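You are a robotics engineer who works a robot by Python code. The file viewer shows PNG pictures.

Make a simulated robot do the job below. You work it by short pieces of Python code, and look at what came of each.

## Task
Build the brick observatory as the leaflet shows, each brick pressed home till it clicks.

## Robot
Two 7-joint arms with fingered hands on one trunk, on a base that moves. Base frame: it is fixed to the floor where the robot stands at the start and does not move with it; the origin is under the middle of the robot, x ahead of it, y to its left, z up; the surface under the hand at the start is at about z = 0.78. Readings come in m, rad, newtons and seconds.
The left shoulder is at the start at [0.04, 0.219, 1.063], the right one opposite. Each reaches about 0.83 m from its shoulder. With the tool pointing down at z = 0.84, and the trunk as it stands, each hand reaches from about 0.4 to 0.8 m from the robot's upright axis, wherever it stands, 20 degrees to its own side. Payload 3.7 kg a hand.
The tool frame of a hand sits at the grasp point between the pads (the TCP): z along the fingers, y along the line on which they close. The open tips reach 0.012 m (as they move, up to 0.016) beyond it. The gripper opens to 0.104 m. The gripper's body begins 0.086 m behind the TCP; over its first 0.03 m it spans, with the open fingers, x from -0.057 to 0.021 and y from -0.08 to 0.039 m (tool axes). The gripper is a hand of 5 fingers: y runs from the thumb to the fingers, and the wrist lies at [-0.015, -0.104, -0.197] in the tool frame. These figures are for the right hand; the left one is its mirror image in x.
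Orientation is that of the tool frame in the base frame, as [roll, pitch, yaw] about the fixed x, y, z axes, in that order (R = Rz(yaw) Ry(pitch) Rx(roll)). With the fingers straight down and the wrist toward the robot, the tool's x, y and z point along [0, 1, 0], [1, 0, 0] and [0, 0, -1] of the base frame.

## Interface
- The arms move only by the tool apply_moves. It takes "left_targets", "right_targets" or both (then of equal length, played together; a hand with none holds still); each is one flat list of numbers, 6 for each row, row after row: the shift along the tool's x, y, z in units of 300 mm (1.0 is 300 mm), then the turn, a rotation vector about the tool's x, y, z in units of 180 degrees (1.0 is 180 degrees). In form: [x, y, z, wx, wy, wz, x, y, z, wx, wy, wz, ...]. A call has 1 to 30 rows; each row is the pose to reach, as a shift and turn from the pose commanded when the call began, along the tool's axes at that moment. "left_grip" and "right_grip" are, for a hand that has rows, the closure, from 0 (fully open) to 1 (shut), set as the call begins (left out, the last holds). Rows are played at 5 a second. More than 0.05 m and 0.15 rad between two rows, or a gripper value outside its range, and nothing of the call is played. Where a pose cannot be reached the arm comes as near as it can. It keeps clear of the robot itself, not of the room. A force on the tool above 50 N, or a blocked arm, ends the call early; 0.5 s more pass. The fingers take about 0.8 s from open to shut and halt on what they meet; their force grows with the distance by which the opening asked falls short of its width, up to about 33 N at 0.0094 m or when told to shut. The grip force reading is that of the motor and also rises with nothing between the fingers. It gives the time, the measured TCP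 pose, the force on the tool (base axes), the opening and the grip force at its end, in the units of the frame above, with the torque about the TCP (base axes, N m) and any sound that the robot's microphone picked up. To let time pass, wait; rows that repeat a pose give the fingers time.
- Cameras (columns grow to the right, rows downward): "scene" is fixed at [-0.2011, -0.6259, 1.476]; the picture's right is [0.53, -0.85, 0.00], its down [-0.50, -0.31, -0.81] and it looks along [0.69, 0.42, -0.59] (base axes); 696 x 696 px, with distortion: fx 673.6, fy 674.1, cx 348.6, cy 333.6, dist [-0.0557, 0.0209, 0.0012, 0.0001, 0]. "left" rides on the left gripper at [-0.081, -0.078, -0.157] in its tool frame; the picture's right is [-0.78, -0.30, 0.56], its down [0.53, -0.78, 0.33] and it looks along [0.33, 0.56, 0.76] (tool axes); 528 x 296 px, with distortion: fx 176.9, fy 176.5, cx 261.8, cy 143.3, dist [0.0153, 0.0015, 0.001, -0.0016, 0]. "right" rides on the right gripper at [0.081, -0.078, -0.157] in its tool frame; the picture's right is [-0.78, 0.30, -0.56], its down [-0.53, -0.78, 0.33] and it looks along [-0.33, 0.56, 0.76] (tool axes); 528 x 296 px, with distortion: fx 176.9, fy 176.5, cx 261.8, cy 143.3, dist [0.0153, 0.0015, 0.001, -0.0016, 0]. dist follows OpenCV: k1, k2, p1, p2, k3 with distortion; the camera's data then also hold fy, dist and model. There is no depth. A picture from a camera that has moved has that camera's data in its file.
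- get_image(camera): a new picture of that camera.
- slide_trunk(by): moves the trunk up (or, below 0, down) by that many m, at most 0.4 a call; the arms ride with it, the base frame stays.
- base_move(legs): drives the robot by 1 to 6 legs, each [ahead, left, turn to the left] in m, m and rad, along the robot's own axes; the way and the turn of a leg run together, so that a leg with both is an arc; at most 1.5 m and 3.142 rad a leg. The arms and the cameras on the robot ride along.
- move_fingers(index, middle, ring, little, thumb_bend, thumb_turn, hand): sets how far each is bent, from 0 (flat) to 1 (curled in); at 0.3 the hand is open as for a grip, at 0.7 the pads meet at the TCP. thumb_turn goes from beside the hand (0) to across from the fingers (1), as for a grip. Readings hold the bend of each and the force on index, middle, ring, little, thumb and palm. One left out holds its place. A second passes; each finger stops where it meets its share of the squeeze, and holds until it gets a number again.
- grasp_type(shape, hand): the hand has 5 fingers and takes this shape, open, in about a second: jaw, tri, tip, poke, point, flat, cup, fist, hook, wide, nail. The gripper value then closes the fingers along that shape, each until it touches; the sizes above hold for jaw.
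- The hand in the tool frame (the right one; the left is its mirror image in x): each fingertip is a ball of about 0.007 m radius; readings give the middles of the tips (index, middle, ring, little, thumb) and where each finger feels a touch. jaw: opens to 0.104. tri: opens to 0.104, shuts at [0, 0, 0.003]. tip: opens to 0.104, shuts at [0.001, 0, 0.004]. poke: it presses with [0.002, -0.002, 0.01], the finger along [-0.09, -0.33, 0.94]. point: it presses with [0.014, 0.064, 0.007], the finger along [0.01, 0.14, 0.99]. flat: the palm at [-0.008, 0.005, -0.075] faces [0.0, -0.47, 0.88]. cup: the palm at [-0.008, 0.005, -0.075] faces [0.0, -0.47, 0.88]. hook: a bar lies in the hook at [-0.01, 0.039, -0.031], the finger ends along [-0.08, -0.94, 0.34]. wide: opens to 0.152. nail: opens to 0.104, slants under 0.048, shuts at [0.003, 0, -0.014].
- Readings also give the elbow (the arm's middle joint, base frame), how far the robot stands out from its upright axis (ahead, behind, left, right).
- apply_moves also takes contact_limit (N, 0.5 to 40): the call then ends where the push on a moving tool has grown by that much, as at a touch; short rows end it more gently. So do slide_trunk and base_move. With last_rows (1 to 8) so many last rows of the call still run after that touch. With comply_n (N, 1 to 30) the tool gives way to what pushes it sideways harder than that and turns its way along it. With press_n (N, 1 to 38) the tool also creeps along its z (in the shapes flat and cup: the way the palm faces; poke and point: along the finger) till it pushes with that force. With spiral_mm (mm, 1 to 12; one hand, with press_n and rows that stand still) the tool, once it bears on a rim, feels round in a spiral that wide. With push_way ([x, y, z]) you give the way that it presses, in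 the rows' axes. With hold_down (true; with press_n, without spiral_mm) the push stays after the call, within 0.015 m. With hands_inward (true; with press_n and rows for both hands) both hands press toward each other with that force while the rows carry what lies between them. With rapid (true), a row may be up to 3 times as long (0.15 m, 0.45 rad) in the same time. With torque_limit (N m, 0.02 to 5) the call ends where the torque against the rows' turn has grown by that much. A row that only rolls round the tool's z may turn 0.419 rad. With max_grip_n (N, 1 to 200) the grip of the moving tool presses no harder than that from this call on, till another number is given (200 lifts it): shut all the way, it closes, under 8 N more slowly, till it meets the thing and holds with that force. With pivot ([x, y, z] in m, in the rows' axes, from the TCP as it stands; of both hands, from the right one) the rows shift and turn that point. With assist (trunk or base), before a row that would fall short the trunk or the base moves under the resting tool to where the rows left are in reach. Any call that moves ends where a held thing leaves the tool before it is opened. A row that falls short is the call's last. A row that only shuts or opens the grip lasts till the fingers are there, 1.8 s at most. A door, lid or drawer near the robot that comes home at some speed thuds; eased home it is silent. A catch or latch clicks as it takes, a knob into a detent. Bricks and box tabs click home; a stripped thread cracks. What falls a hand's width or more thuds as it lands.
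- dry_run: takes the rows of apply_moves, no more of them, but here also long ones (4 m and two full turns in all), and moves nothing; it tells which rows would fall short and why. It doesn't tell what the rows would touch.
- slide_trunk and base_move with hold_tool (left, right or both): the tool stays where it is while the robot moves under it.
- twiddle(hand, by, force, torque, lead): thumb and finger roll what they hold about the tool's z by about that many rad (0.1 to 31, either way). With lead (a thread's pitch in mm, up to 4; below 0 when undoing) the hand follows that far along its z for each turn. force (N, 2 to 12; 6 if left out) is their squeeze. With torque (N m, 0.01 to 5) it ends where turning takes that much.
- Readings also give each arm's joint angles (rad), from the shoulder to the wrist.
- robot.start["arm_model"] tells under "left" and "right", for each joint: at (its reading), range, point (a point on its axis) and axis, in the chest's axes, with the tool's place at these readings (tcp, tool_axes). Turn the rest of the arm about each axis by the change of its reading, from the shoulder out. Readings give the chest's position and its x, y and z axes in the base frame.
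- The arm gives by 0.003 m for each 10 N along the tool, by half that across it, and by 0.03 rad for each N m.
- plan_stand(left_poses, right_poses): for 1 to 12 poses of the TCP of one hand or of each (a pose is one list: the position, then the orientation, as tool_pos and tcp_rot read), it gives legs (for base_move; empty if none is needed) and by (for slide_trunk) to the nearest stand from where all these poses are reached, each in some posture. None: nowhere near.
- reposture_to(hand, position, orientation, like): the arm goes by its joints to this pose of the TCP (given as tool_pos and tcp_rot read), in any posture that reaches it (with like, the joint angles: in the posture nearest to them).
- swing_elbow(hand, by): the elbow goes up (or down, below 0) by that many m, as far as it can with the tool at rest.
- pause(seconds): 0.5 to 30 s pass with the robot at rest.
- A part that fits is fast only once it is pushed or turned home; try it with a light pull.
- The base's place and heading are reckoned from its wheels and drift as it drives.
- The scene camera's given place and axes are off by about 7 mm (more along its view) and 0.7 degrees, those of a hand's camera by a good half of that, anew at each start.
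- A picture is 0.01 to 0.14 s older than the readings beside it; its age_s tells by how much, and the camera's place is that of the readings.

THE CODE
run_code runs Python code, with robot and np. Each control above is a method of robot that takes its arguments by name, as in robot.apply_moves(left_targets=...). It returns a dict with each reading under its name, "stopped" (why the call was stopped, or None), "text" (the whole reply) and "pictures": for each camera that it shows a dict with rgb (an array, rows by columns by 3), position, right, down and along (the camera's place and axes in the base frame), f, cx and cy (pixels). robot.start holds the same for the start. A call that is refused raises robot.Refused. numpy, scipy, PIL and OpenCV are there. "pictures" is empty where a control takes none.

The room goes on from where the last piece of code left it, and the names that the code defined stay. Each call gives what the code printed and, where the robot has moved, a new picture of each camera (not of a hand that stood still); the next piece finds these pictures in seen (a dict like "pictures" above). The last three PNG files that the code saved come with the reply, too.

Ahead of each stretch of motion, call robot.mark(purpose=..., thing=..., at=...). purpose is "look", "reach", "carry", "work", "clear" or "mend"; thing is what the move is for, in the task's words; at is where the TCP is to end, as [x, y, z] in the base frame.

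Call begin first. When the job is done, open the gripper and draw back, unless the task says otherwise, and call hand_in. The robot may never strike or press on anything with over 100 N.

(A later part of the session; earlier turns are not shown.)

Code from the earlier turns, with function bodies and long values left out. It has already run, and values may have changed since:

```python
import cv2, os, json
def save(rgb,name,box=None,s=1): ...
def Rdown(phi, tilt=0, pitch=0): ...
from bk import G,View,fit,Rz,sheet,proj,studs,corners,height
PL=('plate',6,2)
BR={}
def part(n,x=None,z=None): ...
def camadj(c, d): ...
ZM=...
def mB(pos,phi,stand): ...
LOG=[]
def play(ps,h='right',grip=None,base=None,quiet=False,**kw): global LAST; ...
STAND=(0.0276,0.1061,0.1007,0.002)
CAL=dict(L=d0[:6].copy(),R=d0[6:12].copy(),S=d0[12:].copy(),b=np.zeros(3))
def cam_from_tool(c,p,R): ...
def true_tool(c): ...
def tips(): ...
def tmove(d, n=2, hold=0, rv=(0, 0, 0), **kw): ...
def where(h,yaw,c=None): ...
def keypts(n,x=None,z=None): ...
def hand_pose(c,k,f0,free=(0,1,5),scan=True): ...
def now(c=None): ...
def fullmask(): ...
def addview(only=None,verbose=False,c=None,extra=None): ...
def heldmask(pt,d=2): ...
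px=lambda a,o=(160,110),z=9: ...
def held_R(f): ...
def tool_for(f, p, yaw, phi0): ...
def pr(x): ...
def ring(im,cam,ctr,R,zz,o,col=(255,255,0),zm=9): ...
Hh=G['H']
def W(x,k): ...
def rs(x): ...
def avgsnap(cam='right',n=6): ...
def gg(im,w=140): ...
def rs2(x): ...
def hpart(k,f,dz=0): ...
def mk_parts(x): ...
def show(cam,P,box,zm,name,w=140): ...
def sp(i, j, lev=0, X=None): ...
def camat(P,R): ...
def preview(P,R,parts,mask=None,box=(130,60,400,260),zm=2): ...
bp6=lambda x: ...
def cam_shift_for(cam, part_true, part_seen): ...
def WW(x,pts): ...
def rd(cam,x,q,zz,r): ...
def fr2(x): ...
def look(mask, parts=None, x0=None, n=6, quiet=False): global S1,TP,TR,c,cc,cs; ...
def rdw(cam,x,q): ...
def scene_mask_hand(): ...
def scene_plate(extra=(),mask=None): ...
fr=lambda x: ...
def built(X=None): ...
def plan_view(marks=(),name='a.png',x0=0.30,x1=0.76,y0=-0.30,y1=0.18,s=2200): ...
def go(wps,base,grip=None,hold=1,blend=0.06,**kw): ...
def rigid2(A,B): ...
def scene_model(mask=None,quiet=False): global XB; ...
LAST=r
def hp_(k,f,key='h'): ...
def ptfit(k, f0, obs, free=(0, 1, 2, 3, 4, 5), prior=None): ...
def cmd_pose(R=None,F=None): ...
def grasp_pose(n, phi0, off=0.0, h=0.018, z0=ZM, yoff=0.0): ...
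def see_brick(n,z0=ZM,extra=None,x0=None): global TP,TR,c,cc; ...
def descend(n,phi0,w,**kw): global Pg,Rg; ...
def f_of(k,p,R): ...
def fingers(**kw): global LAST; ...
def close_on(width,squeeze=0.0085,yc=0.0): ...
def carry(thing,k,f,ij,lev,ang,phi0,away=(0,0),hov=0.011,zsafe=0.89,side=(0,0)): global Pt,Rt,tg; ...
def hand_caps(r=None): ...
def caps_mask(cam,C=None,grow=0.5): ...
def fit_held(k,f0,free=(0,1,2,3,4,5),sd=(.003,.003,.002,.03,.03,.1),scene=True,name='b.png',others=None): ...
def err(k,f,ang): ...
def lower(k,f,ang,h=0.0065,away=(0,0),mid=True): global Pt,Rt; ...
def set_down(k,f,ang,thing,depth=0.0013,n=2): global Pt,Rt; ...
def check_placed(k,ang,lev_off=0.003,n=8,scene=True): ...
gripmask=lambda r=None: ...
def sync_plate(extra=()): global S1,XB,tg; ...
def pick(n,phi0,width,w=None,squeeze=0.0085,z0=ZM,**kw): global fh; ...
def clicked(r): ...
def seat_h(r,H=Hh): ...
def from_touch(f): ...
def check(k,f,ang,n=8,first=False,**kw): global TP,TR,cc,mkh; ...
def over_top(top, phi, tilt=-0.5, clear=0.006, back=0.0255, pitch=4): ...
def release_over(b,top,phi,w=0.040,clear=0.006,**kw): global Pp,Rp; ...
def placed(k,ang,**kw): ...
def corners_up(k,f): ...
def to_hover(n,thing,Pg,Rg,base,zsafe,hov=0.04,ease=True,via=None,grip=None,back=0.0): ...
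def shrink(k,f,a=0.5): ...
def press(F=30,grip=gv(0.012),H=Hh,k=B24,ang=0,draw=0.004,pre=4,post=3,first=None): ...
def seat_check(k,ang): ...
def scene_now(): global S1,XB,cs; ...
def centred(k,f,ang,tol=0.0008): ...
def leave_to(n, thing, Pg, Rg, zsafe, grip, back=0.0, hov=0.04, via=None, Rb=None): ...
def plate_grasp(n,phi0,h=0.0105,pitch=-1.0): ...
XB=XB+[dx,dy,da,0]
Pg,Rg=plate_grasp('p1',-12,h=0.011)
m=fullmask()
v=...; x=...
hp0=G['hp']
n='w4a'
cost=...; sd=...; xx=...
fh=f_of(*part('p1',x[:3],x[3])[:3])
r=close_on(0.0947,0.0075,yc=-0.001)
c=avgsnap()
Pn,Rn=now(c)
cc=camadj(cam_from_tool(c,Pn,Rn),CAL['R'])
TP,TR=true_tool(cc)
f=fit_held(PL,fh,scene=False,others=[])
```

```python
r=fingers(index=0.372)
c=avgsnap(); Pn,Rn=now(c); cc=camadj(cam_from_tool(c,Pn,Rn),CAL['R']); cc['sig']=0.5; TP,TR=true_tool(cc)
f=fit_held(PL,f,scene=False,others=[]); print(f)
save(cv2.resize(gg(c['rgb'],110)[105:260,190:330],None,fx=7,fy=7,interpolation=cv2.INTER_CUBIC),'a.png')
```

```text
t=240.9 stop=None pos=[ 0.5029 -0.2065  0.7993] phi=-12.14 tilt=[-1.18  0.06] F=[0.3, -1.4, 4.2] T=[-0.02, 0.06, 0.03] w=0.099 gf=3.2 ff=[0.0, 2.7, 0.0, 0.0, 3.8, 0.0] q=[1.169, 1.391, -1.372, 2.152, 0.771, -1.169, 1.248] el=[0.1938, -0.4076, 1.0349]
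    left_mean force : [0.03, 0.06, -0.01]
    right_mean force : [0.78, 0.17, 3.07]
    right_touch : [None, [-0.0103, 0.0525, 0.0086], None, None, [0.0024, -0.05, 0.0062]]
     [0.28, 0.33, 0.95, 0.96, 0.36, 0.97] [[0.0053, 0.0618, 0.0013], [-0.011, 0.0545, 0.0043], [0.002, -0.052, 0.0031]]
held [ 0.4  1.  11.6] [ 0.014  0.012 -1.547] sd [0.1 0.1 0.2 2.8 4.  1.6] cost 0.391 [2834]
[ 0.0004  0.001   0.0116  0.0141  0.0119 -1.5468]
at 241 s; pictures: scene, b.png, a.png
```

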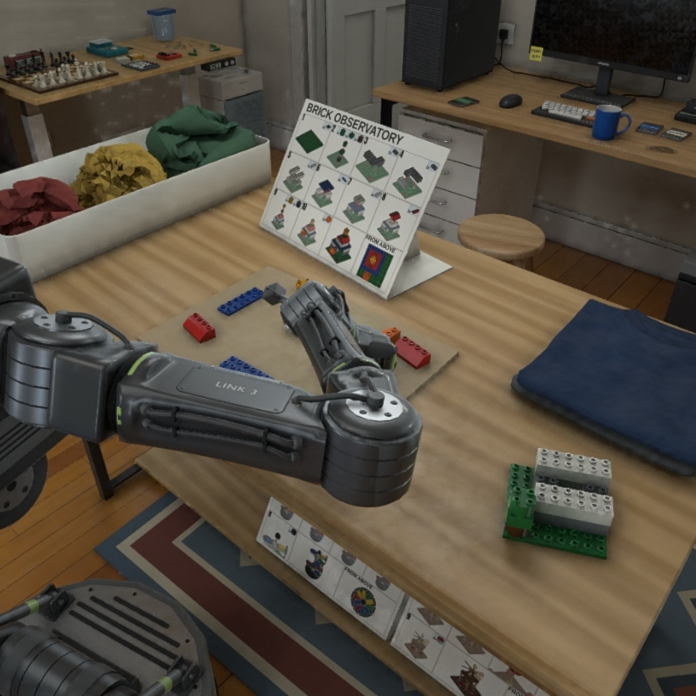

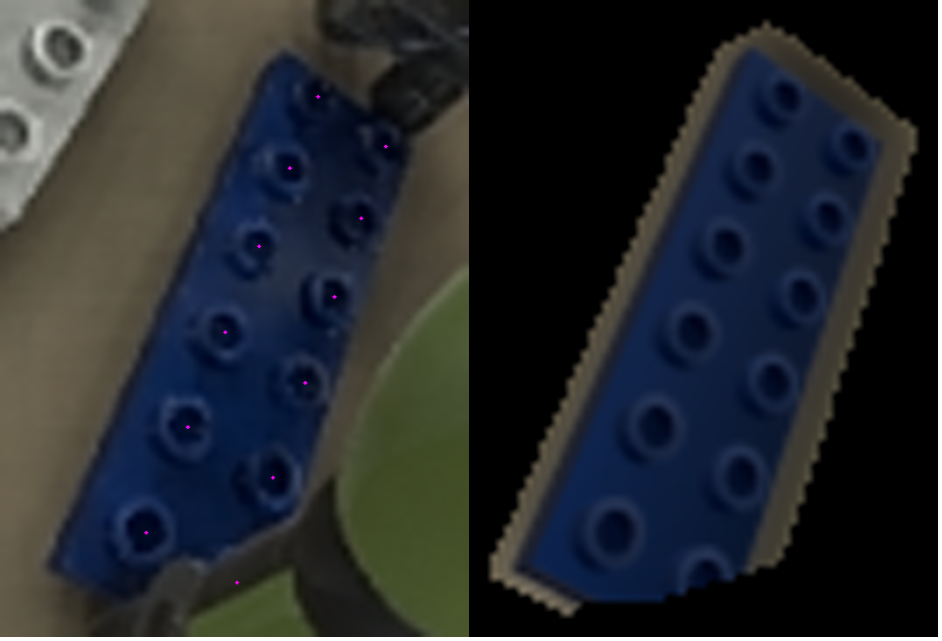

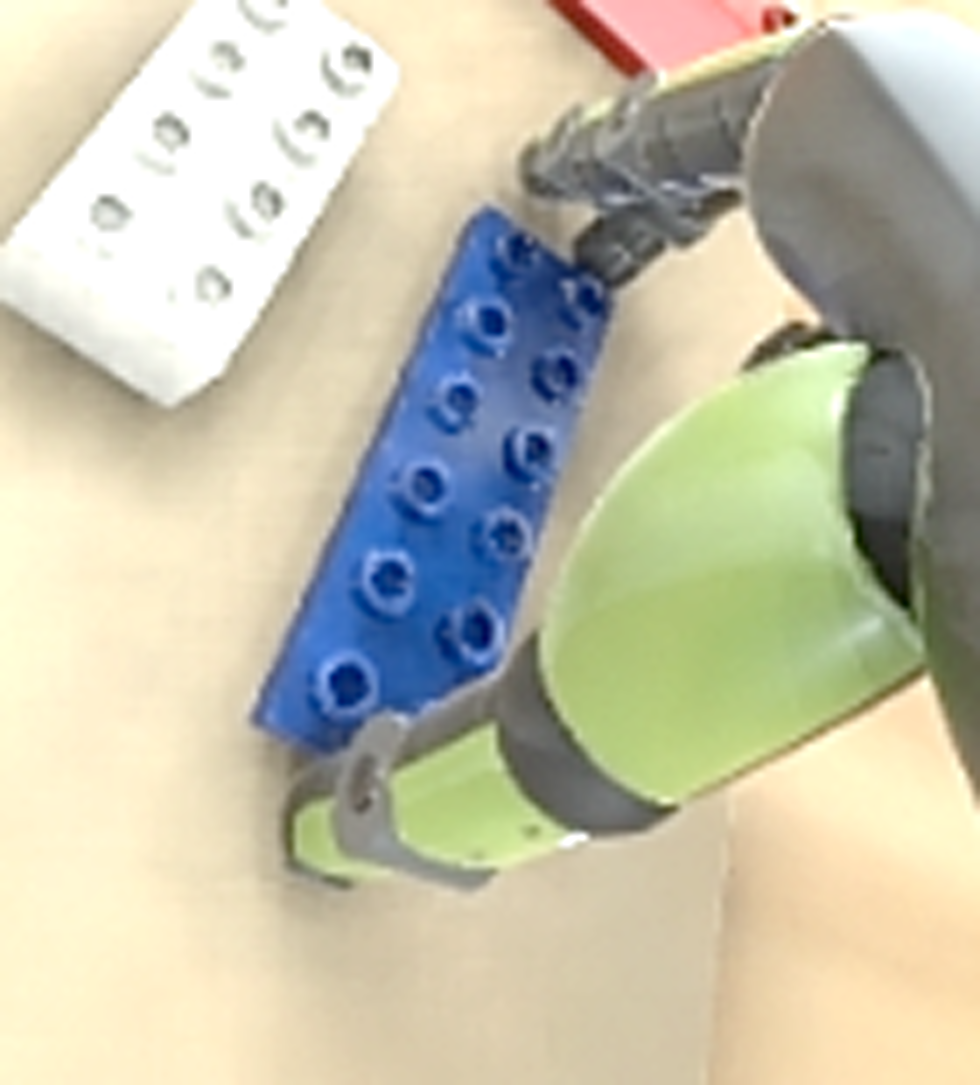

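```python
print('\n'.join(l for l in LAST['text'].split('\n') if not l.startswith('left')))
for r_ in LOG:
    if r_.get('right_grip_force',0)>1.5: print(r_['time'],r_['right_grip_width'],r_['right_grip_force'],r_['right_bend'],r_['right_finger forces'],r_['right_wrist_force'],[r_['right_fingertips'][i] for i in(0,1,4)])
```

```text
, 0.0048], [-0.0093, 0.0109, 0.0027], [-0.0006, -0.0156, 0.0037]]
45.4 0.0156 3.8 [0.61, 0.62, 0.95, 0.96, 0.62, 1.0] [0.1, 0.1, 0.1, 0.0, 0.0, 0.0] [2.2, -1.3, 7.2] [[0.0097, 0.017, 0.0048], [-0.0078, 0.0155, 0.0047], [-0.0007, -0.0223, 0.0032]]
47.6 0.0155 6.4 [0.63, 0.63, 1.0, 1.0, 0.63, 1.0] [3.9, 4.5, 0.0, 0.0, 8.5, 0.0] [-0.3, 0.5, -0.6] [[0.0087, 0.016, 0.0046], [-0.009, 0.0157, 0.0062], [-0.0006, -0.0198, 0.0052]]
54.2 0.0156 6.5 [0.63, 0.63, 1.0, 1.0, 0.63, 1.0] [4.0, 4.7, 0.0, 0.1, 8.8, 0.1] [0.0, 0.0, -1.0] [[0.0087, 0.016, 0.0046], [-0.009, 0.0157, 0.0062], [-0.0003, -0.021, 0.0038]]
57.3 0.0147 6.1 [0.63, 0.64, 1.0, 1.0, 0.63, 1.0] [0.0, 0.0, 0.1, 0.0, 0.0, 0.1] [-1.1, 0.7, 0.7] [[0.009, 0.0166, 0.0045], [-0.0082, 0.0148, 0.0042], [-0.0002, -0.0204, 0.0037]]
59.3 0.0158 5.9 [0.62, 0.63, 1.0, 1.0, 0.63, 1.0] [3.9, 3.6, 0.1, 0.0, 7.6, 0.1] [0.1, 1.3, 0.1] [[0.009, 0.0166, 0.0045], [-0.009, 0.0159, 0.004], [-0.0004, -0.0201, 0.0039]]
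60.6 0.0158 5.4 [0.62, 0.63, 1.0, 1.0, 0.63, 1.0] [3.9, 3.7, 0.0, 0.0, 7.7, 0.0] [0.1, -0.2, 1.0] [[0.009, 0.0166, 0.0045], [-0.009, 0.0159, 0.004], [-0.0004, -0.0201, 0.0039]]
62.3 0.016 6.4 [0.62, 0.62, 1.0, 1.0, 0.63, 1.0] [3.2, 3.4, 0.1, 0.0, 6.6, 0.1] [1.3, 0.7, 4.6] [[0.009, 0.0166, 0.0045], [-0.0088, 0.0171, 0.0045], [-0.0004, -0.0201, 0.0039]]
67.4 0.0126 26.5 [0.59, 0.72, 1.0, 1.0, 0.65, 1.0] [17.6, 11.5, 0.0, 0.1, 20.4, 0.0] [3.2, -1.0, 6.3] [[0.0111, 0.0193, 0.0058], [-0.0107, 0.0054, -0.0004], [-0.0003, -0.0115, 0.0026]]
73.4 0.0171 6.6 [0.63, 0.62, 1.0, 1.0, 0.62, 1.0] [4.4, 3.1, 0.0, 0.0, 7.5, 0.0] [0.2, 0.7, -0.4] [[0.009, 0.0134, 0.0051], [-0.0085, 0.0162, 0.0043], [-0.0007, -0.0194, 0.0028]]
78.9 0.0171 6.3 [0.63, 0.62, 1.0, 1.0, 0.62, 1.0] [4.3, 3.0, 0.0, 0.0, 7.4, 0.0] [1.0, 0.2, 0.0] [[0.009, 0.0134, 0.0051], [-0.0085, 0.0162, 0.0043], [-0.0007, -0.0194, 0.0028]]
80.0 0.0171 6.3 [0.63, 0.62, 1.0, 1.0, 0.62, 1.0] [4.3, 3.2, 0.0, 0.1, 7.5, 0.0] [0.0, 0.8, -0.9] [[0.009, 0.0134, 0.0051], [-0.0085, 0.0162, 0.0043], [-0.0007, -0.0194, 0.0028]]
80.7 0.0171 6.0 [0.63, 0.63, 1.0, 1.0, 0.62, 1.0] [4.6, 3.5, 0.1, 0.0, 8.2, 0.0] [1.1, 0.2, 5.2] [[0.009, 0.0134, 0.0051], [-0.0085, 0.0162, 0.0043], [-0.0011, -0.0203, 0.0029]]
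95.4 0.026 5.2 [0.6, 0.6, 0.95, 0.96, 0.61, 1.0] [2.7, 2.3, 0.0, 0.0, 5.1, 0.0] [-0.5, 0.4, 0.6] [[0.0062, 0.0192, 0.0037], [-0.0107, 0.019, 0.0048], [0.0013, -0.0213, 0.0046]]
96.5 0.0256 7.7 [0.61, 0.6, 0.95, 0.96, 0.62, 1.0] [4.1, 4.1, 0.1, 0.1, 7.3, 0.1] [-0.4, 0.5, -0.3] [[0.0062, 0.0192, 0.0037], [-0.01, 0.019, 0.0048], [0.0013, -0.0213, 0.0046]]
100.5 0.0255 7.7 [0.61, 0.6, 0.95, 0.96, 0.62, 1.0] [4.1, 3.8, 0.0, 0.0, 7.1, 0.1] [0.4, -0.6, -0.2] [[0.0062, 0.0192, 0.0037], [-0.01, 0.019, 0.0048], [0.0013, -0.0213, 0.0046]]
101.4 0.0255 7.6 [0.61, 0.6, 0.95, 0.96, 0.62, 1.0] [4.1, 3.9, 0.0, 0.0, 7.1, 0.0] [-0.6, 0.2, 0.9] [[0.0062, 0.0192, 0.0037], [-0.01, 0.019, 0.0048], [0.0013, -0.0213, 0.0046]]
102.1 0.0255 7.9 [0.61, 0.61, 0.95, 0.96, 0.62, 1.0] [4.2, 4.1, 0.0, 0.0, 7.4, 0.1] [0.2, -0.6, 3.0] [[0.0062, 0.0192, 0.0037], [-0.01, 0.019, 0.0048], [0.0013, -0.0213, 0.0046]]
103.2 0.0261 8.3 [0.59, 0.61, 0.95, 0.96, 0.6, 1.0] [1.5, 7.7, 0.0, 0.1, 8.0, 0.1] [-2.2, 0.7, 9.1] [[0.007, 0.0201, 0.0038], [-0.0115, 0.0199, 0.0031], [-0.0005, -0.0203, 0.0024]]
116.4 0.0291 4.4 [0.57, 0.59, 0.95, 0.96, 0.61, 1.0] [1.6, 2.6, 0.0, 0.0, 4.3, 0.0] [-0.3, -0.6, -0.2] [[0.0056, 0.0216, 0.0054], [-0.0118, 0.0212, 0.0055], [0.0009, -0.0209, 0.003]]
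122.5 0.0284 4.8 [0.57, 0.59, 0.95, 0.96, 0.62, 1.0] [1.5, 3.2, 0.0, 0.0, 4.8, 0.1] [-1.2, 0.6, -0.1] [[0.0056, 0.0216, 0.0054], [-0.0108, 0.0207, 0.0055], [0.0009, -0.0213, 0.0037]]
123.4 0.0284 4.3 [0.57, 0.59, 0.95, 0.96, 0.62, 1.0] [1.6, 3.2, 0.0, 0.0, 4.8, 0.0] [-0.2, -0.9, -0.8] [[0.0056, 0.0216, 0.0054], [-0.0108, 0.0207, 0.0055], [0.0009, -0.0213, 0.0037]]
124.1 0.0284 5.5 [0.57, 0.59, 0.95, 0.96, 0.62, 1.0] [1.8, 3.3, 0.0, 0.1, 5.3, 0.0] [-0.1, -1.2, 2.1] [[0.0056, 0.0216, 0.0054], [-0.0108, 0.0207, 0.0055], [0.0009, -0.0213, 0.0037]]
128.0 0.0076 4.7 [0.71, 0.71, 1.0, 1.0, 0.67, 1.0] [10.8, 12.6, 0.1, 0.0, 13.8, 0.0] [-0.4, -3.1, 30.3] [[0.0074, 0.0037, 0.0026], [-0.0082, 0.0052, 0.0008], [0.0001, -0.0062, 0.0008]]
137.2 0.0285 6.0 [0.57, 0.58, 0.95, 0.96, 0.62, 1.0] [2.1, 3.4, 0.1, 0.0, 5.6, 0.0] [-0.2, 0.4, 0.2] [[0.0058, 0.0226, 0.0051], [-0.011, 0.0219, 0.0053], [0.002, -0.0198, 0.0037]]
142.6 0.0285 5.9 [0.57, 0.59, 0.95, 0.96, 0.62, 1.0] [2.0, 3.4, 0.1, 0.0, 5.3, 0.0] [-0.3, 0.3, 1.0] [[0.0058, 0.0226, 0.0051], [-0.0104, 0.0209, 0.005], [0.001, -0.0199, 0.0038]]
143.5 0.0285 5.5 [0.57, 0.59, 0.95, 0.96, 0.62, 1.0] [2.0, 3.4, 0.0, 0.0, 5.4, 0.0] [0.3, 0.5, 0.5] [[0.0058, 0.0226, 0.0051], [-0.0104, 0.0209, 0.005], [0.001, -0.0199, 0.0038]]
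144.4 0.0284 5.4 [0.57, 0.59, 0.95, 0.96, 0.62, 1.0] [2.1, 3.7, 0.1, 0.0, 6.1, 0.0] [-0.9, -0.1, 3.7] [[0.0058, 0.0226, 0.0051], [-0.0104, 0.0209, 0.005], [0.001, -0.0199, 0.0038]]
158.7 0.0597 5.6 [0.48, 0.49, 0.95, 0.96, 0.45, 0.99] [3.0, 3.0, 0.0, 0.0, 5.6, 0.0] [-0.1, 0.0, 0.4] [[0.0045, 0.0356, 0.0038], [-0.0104, 0.0338, 0.0037], [0.0019, -0.0397, 0.0038]]
163.6 0.0597 5.5 [0.49, 0.49, 0.95, 0.96, 0.45, 0.99] [2.9, 2.9, 0.1, 0.1, 5.6, 0.0] [-0.3, -0.4, 0.0] [[0.0061, 0.0343, 0.0048], [-0.0104, 0.0338, 0.0037], [0.0019, -0.0397, 0.0038]]
164.4 0.0597 5.6 [0.49, 0.49, 0.95, 0.96, 0.45, 0.99] [2.8, 2.8, 0.1, 0.0, 5.6, 0.0] [0.2, 0.5, 0.4] [[0.0061, 0.0343, 0.0048], [-0.0104, 0.0338, 0.0037], [0.0019, -0.0397, 0.0038]]
165.2 0.0599 5.3 [0.49, 0.5, 0.95, 0.96, 0.45, 0.98] [2.8, 2.9, 0.1, 0.0, 5.8, 0.1] [0.3, 0.3, 2.8] [[0.0061, 0.0343, 0.0048], [-0.0104, 0.0338, 0.0037], [0.0017, -0.0417, 0.0022]]
178.6 0.0275 7.6 [0.57, 0.58, 0.95, 0.97, 0.63, 1.0] [3.6, 3.8, 0.1, 0.1, 7.5, 0.0] [-0.2, -0.5, 1.9] [[0.0062, 0.023, 0.005], [-0.012, 0.0215, 0.0051], [0.0016, -0.0203, 0.0044]]
183.5 0.0275 5.8 [0.58, 0.58, 0.95, 0.97, 0.64, 1.0] [3.2, 3.6, 0.0, 0.0, 6.9, 0.0] [-0.7, 0.6, 0.4] [[0.0052, 0.0224, 0.0044], [-0.012, 0.0215, 0.0051], [0.0016, -0.0203, 0.0044]]
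185.5 0.0275 7.0 [0.58, 0.58, 0.95, 0.97, 0.64, 1.0] [3.3, 3.7, 0.1, 0.1, 7.0, 0.1] [0.5, -0.4, 0.0] [[0.0052, 0.0224, 0.0044], [-0.012, 0.0215, 0.0051], [0.0002, -0.0198, 0.0034]]
186.3 0.0275 6.9 [0.58, 0.58, 0.95, 0.97, 0.64, 1.0] [3.3, 4.2, 0.1, 0.0, 7.3, 0.0] [0.1, -0.1, 1.9] [[0.0052, 0.0224, 0.0044], [-0.012, 0.0215, 0.0051], [0.0002, -0.0198, 0.0034]]
201.7 0.0279 6.0 [0.58, 0.59, 0.95, 0.97, 0.63, 1.0] [3.2, 3.1, 0.1, 0.0, 5.8, 0.1] [1.0, 0.2, 1.7] [[0.0058, 0.0209, 0.0039], [-0.0106, 0.0206, 0.004], [0.0019, -0.0209, 0.0034]]
207.1 0.0279 5.9 [0.59, 0.59, 0.95, 0.97, 0.64, 1.0] [2.8, 2.7, 0.1, 0.0, 5.6, 0.0] [0.1, -0.3, -0.6] [[0.0059, 0.0206, 0.005], [-0.0106, 0.0206, 0.004], [0.0001, -0.0216, 0.0052]]
207.8 0.0279 5.7 [0.59, 0.59, 0.95, 0.97, 0.64, 1.0] [2.8, 2.9, 0.1, 0.1, 5.6, 0.0] [-0.1, -0.4, 0.0] [[0.0059, 0.0206, 0.005], [-0.0106, 0.0206, 0.004], [0.0001, -0.0216, 0.0052]]
208.4 0.0278 5.7 [0.59, 0.59, 0.95, 0.97, 0.64, 1.0] [3.2, 3.1, 0.0, 0.0, 5.8, 0.0] [0.5, -0.3, 2.6] [[0.0059, 0.0206, 0.005], [-0.0106, 0.0206, 0.004], [0.0001, -0.0216, 0.0052]]
220.7 0.0285 4.3 [0.6, 0.61, 0.95, 0.96, 0.59, 1.0] [1.9, 2.5, 0.0, 0.1, 4.5, 0.0] [-0.9, -0.2, -0.8] [[0.0057, 0.0185, 0.0039], [-0.0107, 0.0189, 0.0037], [0.0006, -0.0244, 0.0044]]
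225.5 0.0281 6.5 [0.6, 0.61, 0.95, 0.96, 0.59, 1.0] [2.5, 3.7, 0.0, 0.0, 6.0, 0.0] [-0.3, 0.7, -0.6] [[0.0062, 0.0203, 0.005], [-0.0121, 0.0186, 0.0048], [0.0011, -0.0231, 0.0026]]
226.2 0.0281 5.8 [0.6, 0.61, 0.95, 0.96, 0.59, 1.0] [2.3, 3.5, 0.1, 0.0, 6.4, 0.0] [0.1, -1.1, 1.6] [[0.0062, 0.0203, 0.005], [-0.0121, 0.0186, 0.0048], [0.0011, -0.0231, 0.0026]]
239.6 0.098 3.2 [0.28, 0.33, 0.95, 0.96, 0.35, 0.97] [0.0, 2.6, 0.0, 0.0, 3.7, 0.1] [-0.3, 0.0, 3.6] [[0.0068, 0.0604, 0.0017], [-0.0114, 0.0559, 0.0041], [0.0016, -0.051, 0.0036]]
240.9 0.099 3.2 [0.28, 0.33, 0.95, 0.96, 0.36, 0.97] [0.0, 2.7, 0.0, 0.0, 3.8, 0.0] [0.3, -1.4, 4.2] [[0.0053, 0.0618, 0.0013], [-0.011, 0.0545, 0.0043], [0.002, -0.052, 0.0031]]
at 241 s; pictures: none, as the robot has not moved
```

```python
robot.mark(purpose='mend',thing='first blue 2x6 plate, get the index onto its end',at=(TP+[0,0,0.001]).tolist())
r=tmove([0,0,-0.0028],n=1)
print(r['right_bend'],[r['right_fingertips'][i] for i in(0,1,4)])
```

```text
t=241.6 stop=None pos=[ 0.505  -0.2069  0.8022] phi=-12.08 tilt=[-1.07  0.23] F=[0.2, -0.4, 1.1] T=[-0.02, -0.01, 0.01] w=0.0908 gf=1.9 ff=[1.3, 0.7, 0.0, 0.0, 1.8, 0.1] q=[1.171, 1.391, -1.37, 2.154, 0.778, -1.173, 1.246] el=[0.1938, -0.4076, 1.0349]
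    right_touch : [[0.0059, 0.0489, 0.0073], [-0.0113, 0.0482, 0.0073], None, None, [0.0012, -0.0458, 0.0065]]
    right joints allow a turn about the tool's z of : [1.92, -3.84]
[0.35, 0.33, 0.95, 0.96, 0.35, 0.97] [[0.0057, 0.0531, 0.0031], [-0.0109, 0.0543, 0.0051], [0.0015, -0.0523, 0.0035]]
at 242 s; pictures: scene, right
```

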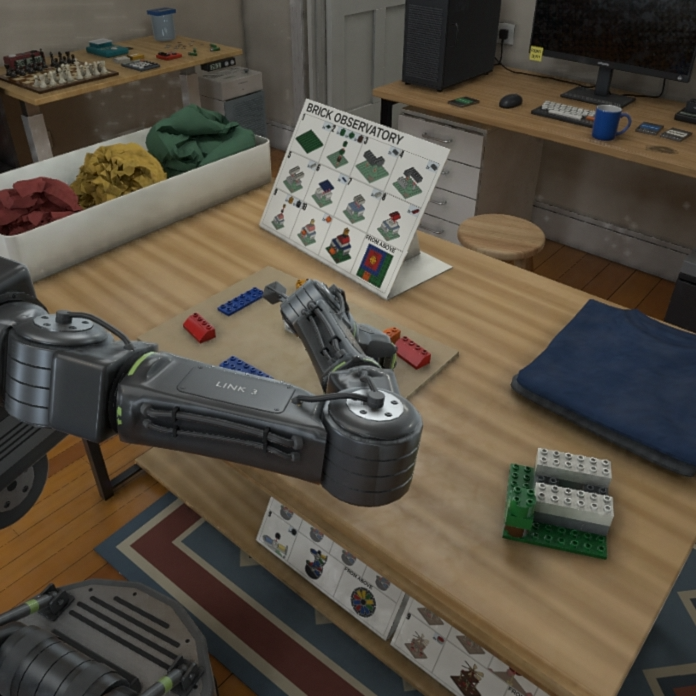

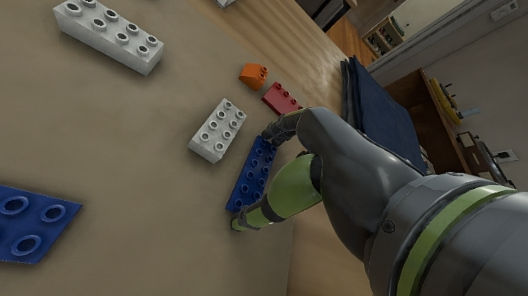

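```python
c=avgsnap(n=10); Pn,Rn=now(c); cc=camadj(cam_from_tool(c,Pn,Rn),CAL['R']); cc['sig']=0.5; TP,TR=true_tool(cc)
f0=f.copy(); f=fit_held(PL,f,scene=False,others=[],sd=(.003,.003,.006,.06,.06,.1)); print(f, hp_(PL,f)[1],TP)
save(cv2.resize(gg(c['rgb'],110)[105:260,190:330],None,fx=7,fy=7,interpolation=cv2.INTER_CUBIC),'a.png')
```

```text
held [ 0.5  0.4 12.6] [ 0.013  0.017 -1.545] sd [0.1 0.1 0.2 3.  4.7 1.6] cost 0.432 [2756]
[ 0.0005  0.0004  0.0126  0.0128  0.0167 -1.5453] [ 0.5059 -0.2076  0.7888] [ 0.5051 -0.208   0.8014]
at 242 s; pictures: b.png, a.png
```

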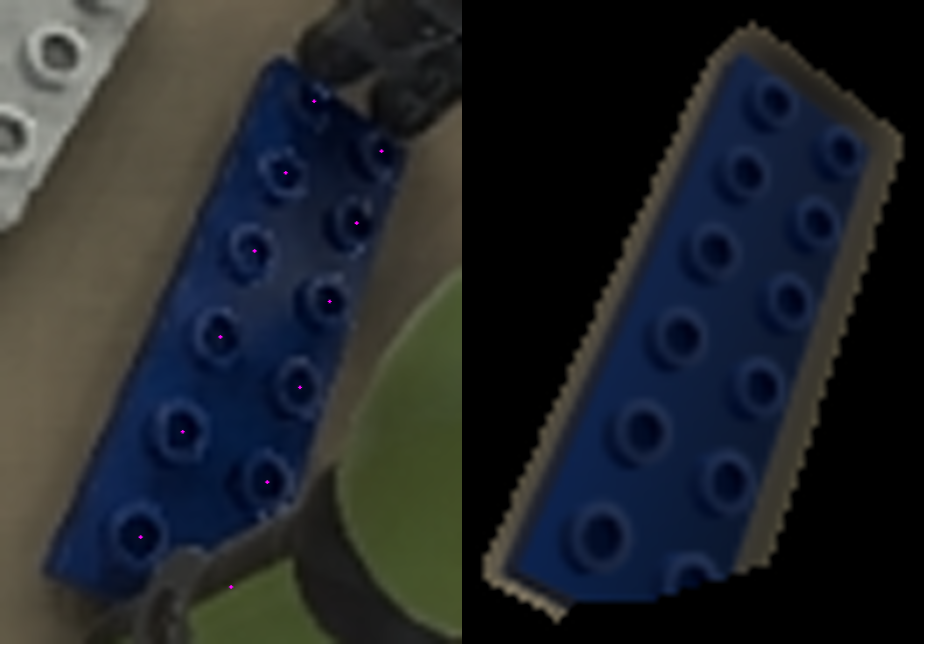

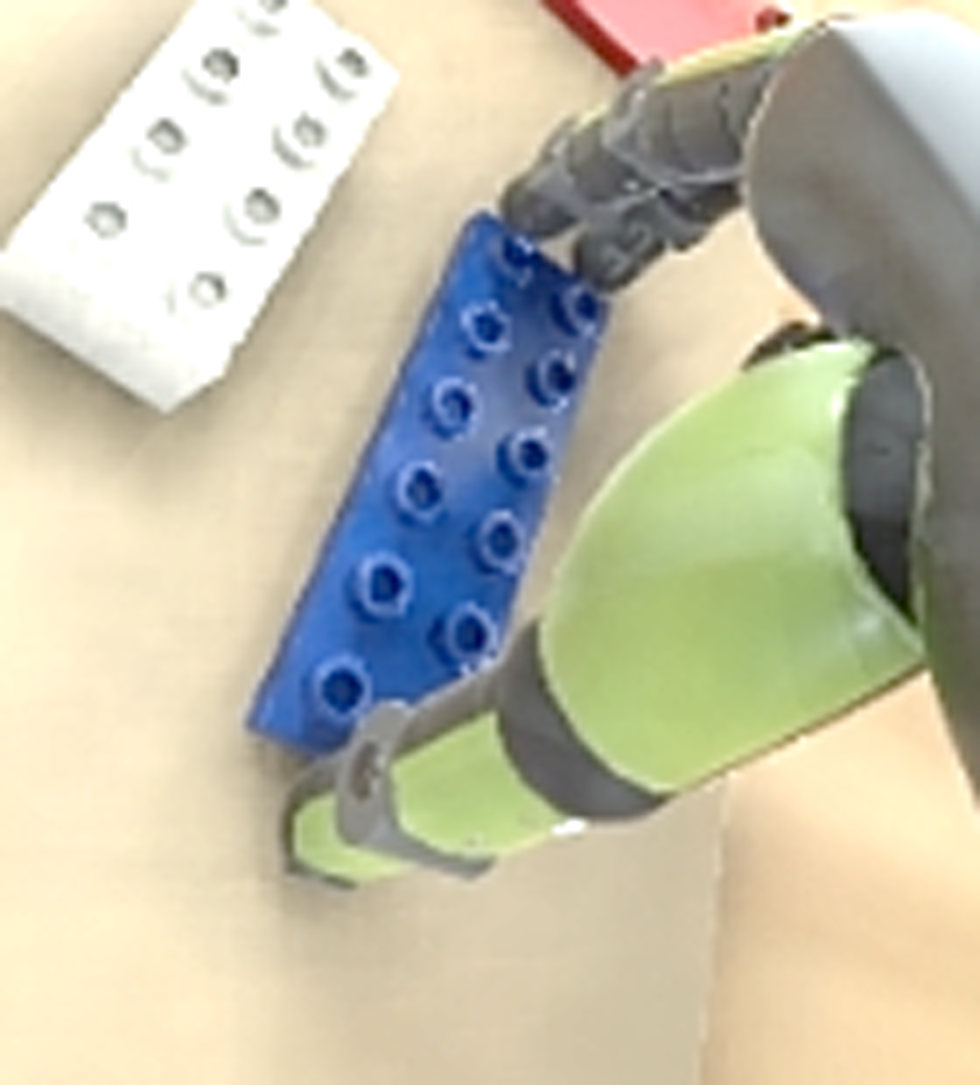

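```python
robot.mark(purpose='carry',thing='first blue 2x6 plate',at=(sp(2.5,2.5,2*Hh)+[0,0,0.012]).tolist())
r=tmove([0,0,-0.008],n=2)
print(r['right_bend'],[r['right_fingertips'][i] for i in(0,1,4)])
c=avgsnap(n=10); Pn,Rn=now(c); cc=camadj(cam_from_tool(c,Pn,Rn),CAL['R']); cc['sig']=0.5; TP,TR=true_tool(cc)
f0=f.copy(); f=fit_held(PL,f,scene=False,others=[],sd=(.003,.003,.006,.06,.06,.1)); print(f, hp_(PL,f)[1],TP)
save(cv2.resize(gg(c['rgb'],110)[105:260,190:330],None,fx=7,fy=7,interpolation=cv2.INTER_CUBIC),'a.png')
```

```text
t=242.4 stop=None pos=[ 0.5025 -0.2082  0.8089] phi=-12.20 tilt=[-1.07  0.23] F=[-0.3, -1.3, 0.9] T=[-0.02, 0.0, 0.02] w=0.0848 gf=0.7 ff=[0.2, 0.1, 0.0, 0.0, 0.4, 0.0] q=[1.185, 1.396, -1.354, 2.161, 0.803, -1.19, 1.232] el=[0.1906, -0.4085, 1.0388]
    right_touch : [None, None, None, None, [-0.0002, -0.0442, 0.004]]
    right joints allow a turn about the tool's z of : [1.92, -3.84]
[0.38, 0.37, 0.95, 0.96, 0.38, 0.98] [[0.0062, 0.0494, 0.0047], [-0.0124, 0.0506, 0.0053], [0.0, -0.0511, 0.0028]]
held [ 0.4  2.8 16.5] [ 0.112  0.018 -1.562] sd [0.1 0.1 0.2 2.6 3.9 1.6] cost 0.29 [2214]
[ 0.0004  0.0028  0.0165  0.1121  0.0182 -1.562 ] [ 0.5064 -0.2084  0.7929] [ 0.5033 -0.2081  0.8093]
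at 243 s; pictures: scene, right, b.png, a.png
```

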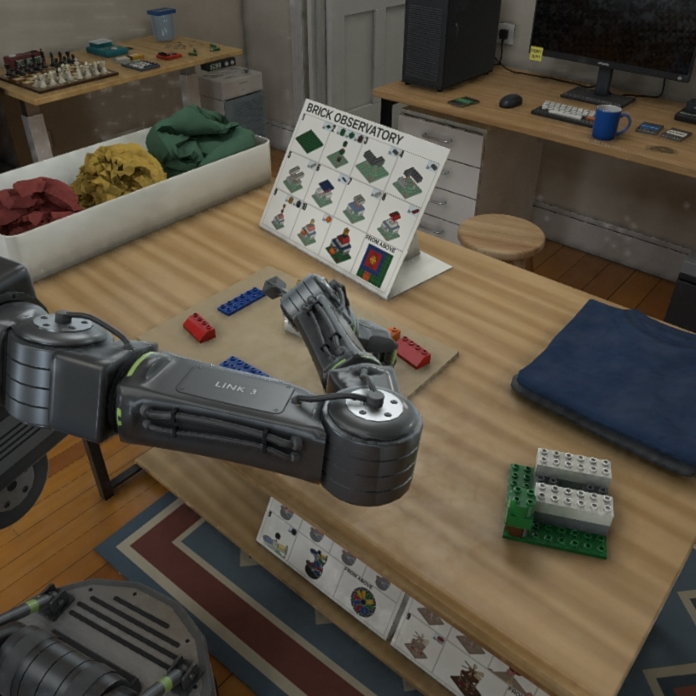

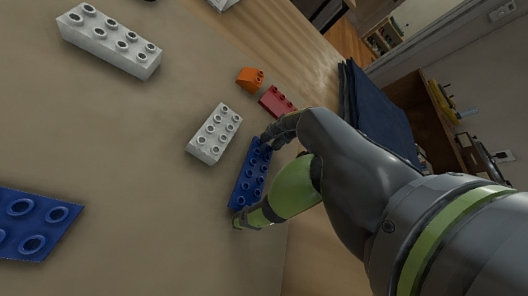

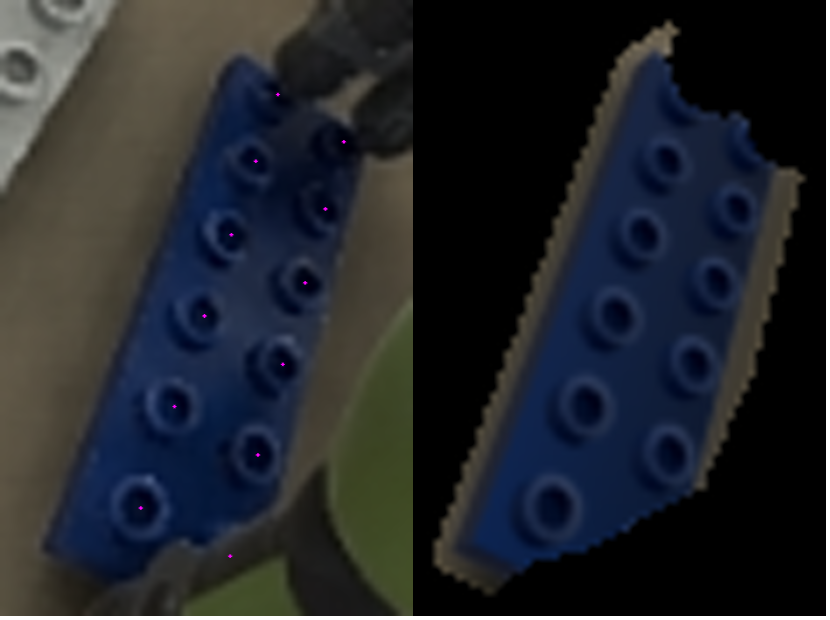

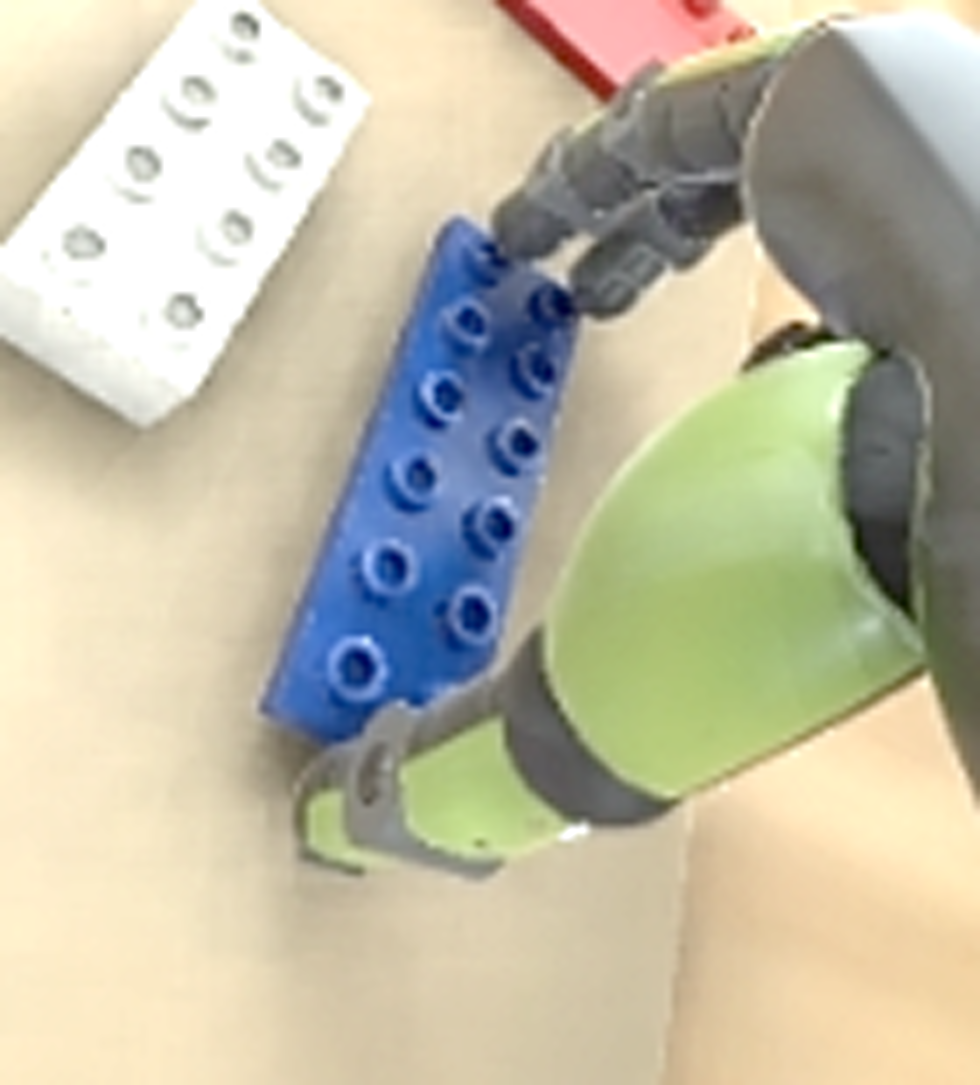

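```python
robot.mark(purpose='mend',thing='first blue 2x6 plate, grip it anew lower down',at=[0.505,-0.212,0.799])
r=fingers(index=0.22,middle=0.29,thumb_bend=0.30)
def see_free(n,x0=None,z0=0.788,quiet=False):
    global c,cc,TP,TR
    c=avgsnap(n=8); Pn,Rn=now(c); cc=camadj(cam_from_tool(c,Pn,Rn),CAL['R']); cc['sig']=0.5; TP,TR=true_tool(cc); m=fullmask()
    x0=BR[n]['x'] if x0 is None else x0
    occ=[part(k_) for k_ in BR if k_!=n and not BR[k_].get('gone') and np.linalg.norm(BR[k_]['x'][:2]-x0[:2])<0.13]
    x=np.r_[x0[:3],z0]
    for rep in range(3):
        v=View(cc,[part(n,x[:3],x[3])],4,mask=m,occ=occ); x,sd,cost=fit([v],lambda x:[[part(n,x[:3],x[3])]],x,[.0007,.0007,.02,.0007],prior=(np.r_[x0[:3],z0],[.01,.01,.1,.002]))
    print(n,'at',x.round(4),'moved',((x-np.r_[x0[:3],z0])*[1000,1000,57.3,1000]).round(2),'cost',round(cost,3),'n',v.n,'in tool',f_of(*part(n,x[:3],x[3])[:3]).round(4))
    save(v.show([part(n,x[:3],x[3])],6),'a.png'); return x
x=see_free('p1',x0=np.array([0.5062,-0.2082,2.92]))
```

```text
t=244.0 stop=None pos=[ 0.5043 -0.2066  0.8098] phi=-12.08 tilt=[-1.07  0.23] F=[0.0, -0.7, 0.9] T=[-0.02, 0.01, -0.02] w=0.1085 gf=0.2 ff=[0.1, 0.1, 0.0, 0.0, 0.1, 0.1] q=[1.185, 1.395, -1.354, 2.159, 0.803, -1.19, 1.23] el=[0.1907, -0.4063, 1.0361]
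    left_mean force : [-0.14, -0.14, 0.24]
    right_mean force : [0.15, 0.04, -0.07]
     [0.28, 0.28, 0.95, 0.96, 0.3, 0.98] [[0.0077, 0.0639, 0.001], [-0.0108, 0.0624, 0.0037], [-0.0012, -0.0588, 0.0016]]
p1 at [ 0.5072 -0.2076  2.9219  0.7891] moved [1.   0.65 0.11 1.05] cost 0.257 n 2982 in tool [ 0.0003  0.0024  0.0207  0.0186 -0.0028 -1.5631]
at 244 s; pictures: scene, right, a.png
```

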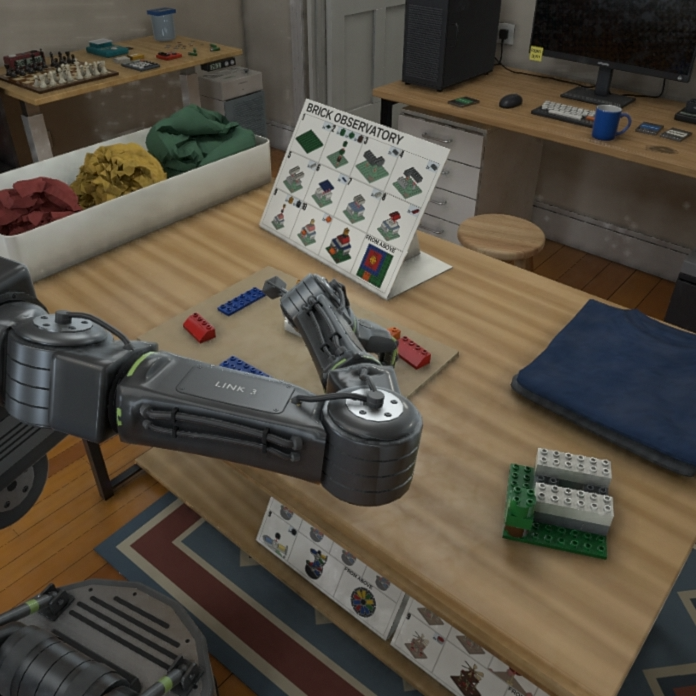

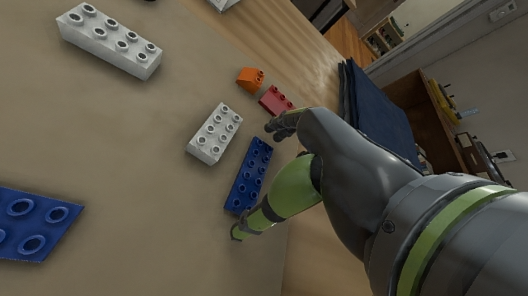

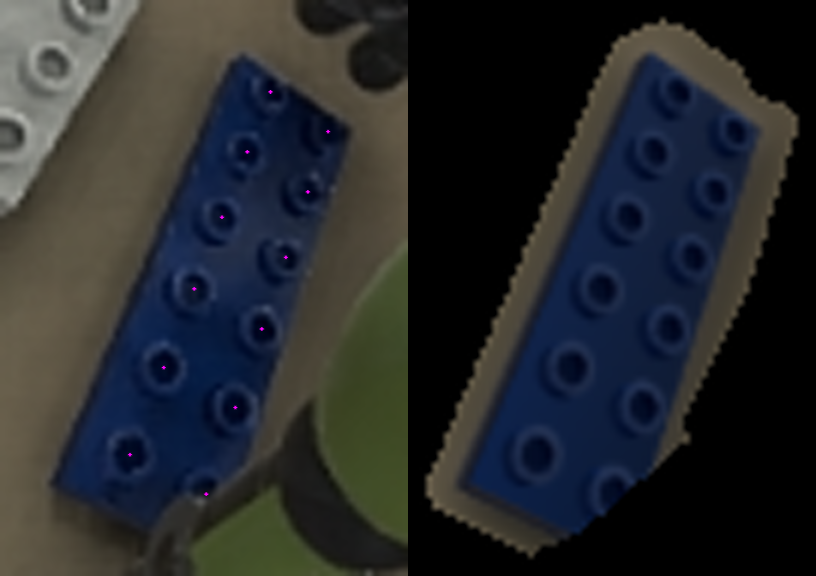

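```python
def plate_pose(x,phi0,h=0.0105,pitch=-0.7,xo=-0.0045,yo=0.0005):
    a=np.degrees(x[2]); phi=phi0+((a-phi0+90)%180-90); R=Rdown(phi,pitch=pitch)
    return np.r_[x[:2],x[3]+h]-Rdown(phi)@[xo,yo,0],R
Pg,Rg=plate_pose(x,-12)
r=play([(Pg+[0,0,0.004],Rg),(Pg,Rg),(Pg,Rg)],base=(TP,TR))
x=see_free('p1',x0=x,z0=x[3]); print(r['right_fingertips'])
```

```text
t=245.1 stop=None pos=[ 0.5072 -0.2036  0.7993] phi=-12.59 tilt=[-0.72 -0.11] F=[0.3, 0.1, -0.4] T=[-0.01, 0.03, -0.02] w=0.1145 gf=0.1 ff=[0.1, 0.0, 0.0, 0.0, 0.0, 0.0] q=[1.169, 1.363, -1.365, 2.14, 0.777, -1.199, 1.253] el=[0.201, -0.404, 1.0319]
    right joints allow a turn about the tool's z of : [1.92, -3.84]
p1 at [ 0.5067 -0.2081  2.9243  0.789 ] moved [-0.52 -0.54  0.14 -0.06] cost 0.31 n 2631 in tool [-0.004  -0.0002  0.0102  0.0125  0.0025 -1.5742]
[[0.0067, 0.0697, -0.0021], [-0.0108, 0.0624, 0.0037], [-0.0255, -0.0068, -0.0557], [-0.0374, -0.0078, -0.0619], [-0.0012, -0.0588, 0.0016]]
at 245 s; pictures: scene, right, a.png
```

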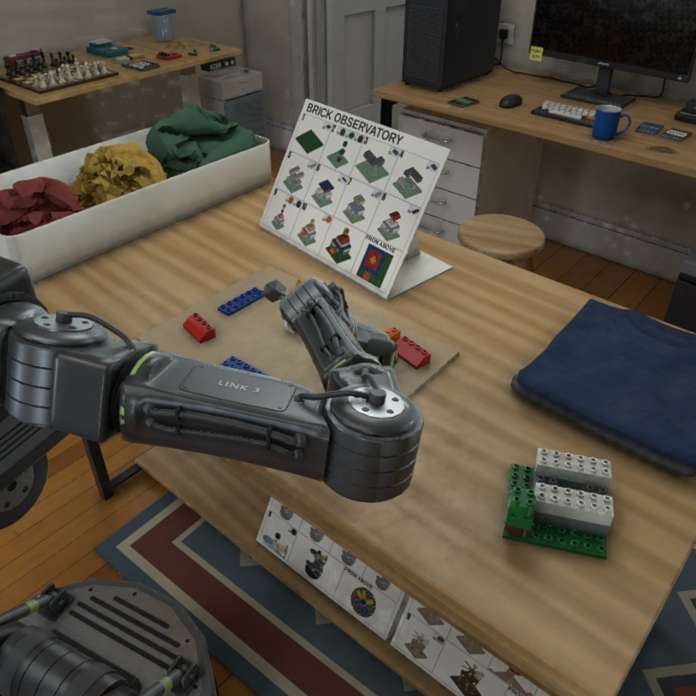

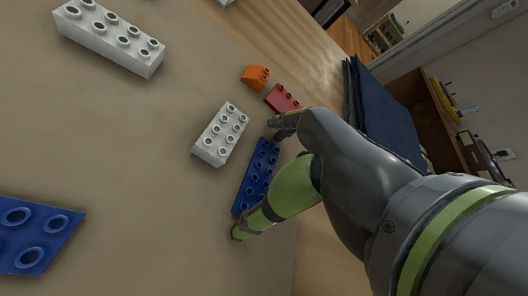

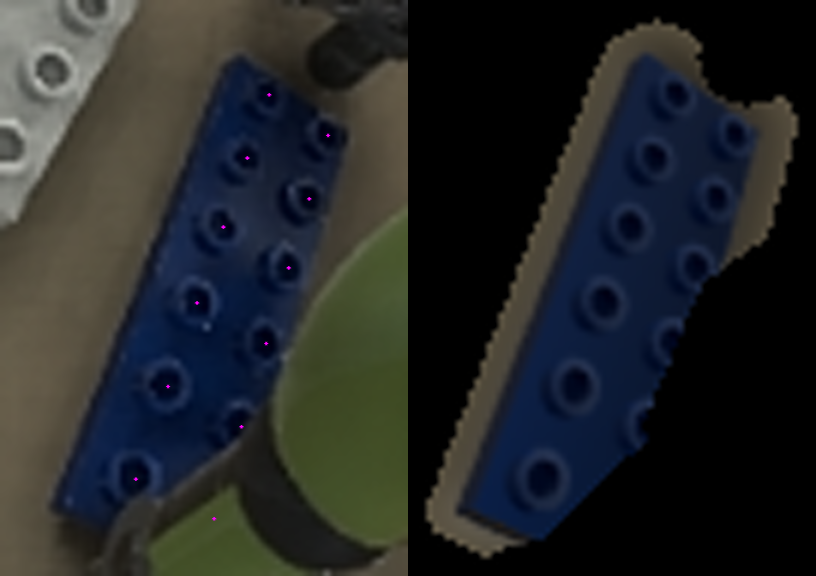

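```python
fh=f_of(*part('p1',x[:3],x[3])[:3])
r=fingers(middle=0.395,thumb_bend=0.378)
def see_held(k,f,**kw):
    global c,cc,TP,TR
    c=avgsnap(n=8); Pn,Rn=now(c); cc=camadj(cam_from_tool(c,Pn,Rn),CAL['R']); cc['sig']=0.5; TP,TR=true_tool(cc)
    f=fit_held(k,f,scene=False,others=[],sd=(.003,.003,.006,.06,.06,.1)); print('world',hp_(k,f)[1],'tool',TP); return f
f=see_held(PL,fh)
```

```text
t=246.4 stop=None pos=[ 0.5079 -0.2034  0.8005] phi=-12.53 tilt=[-0.78 -0.23] F=[0.6, -0.1, 2.9] T=[-0.02, -0.01, 0.08] w=0.1094 gf=3.0 ff=[0.0, 3.5, 0.1, 0.0, 2.5, 0.0] q=[1.171, 1.365, -1.363, 2.142, 0.777, -1.199, 1.251] el=[0.201, -0.404, 1.0319]
    left_mean force : [0.03, 0.14, 0.06]
    right_mean force : [0.42, -0.02, 1.21]
    right_touch : [None, [-0.0112, 0.0487, 0.0074], None, None, [0.0031, -0.0481, 0.0055]]
     [0.22, 0.35, 0.95, 0.96, 0.34, 0.96] [[0.0067, 0.0697, -0.0021], [-0.0116, 0.0516, 0.0048], [0.0034, -0.0547, 0.0031]]
held [-3.7 -1.4 12.2] [ 0.003  0.02  -1.537] sd [0.1 0.1 0.2 3.1 4.8 1.8] cost 0.425 [2663]
world [ 0.5058 -0.2069  0.7877] tool [ 0.5078 -0.2035  0.8   ]
at 246 s; pictures: scene, right, b.png
```

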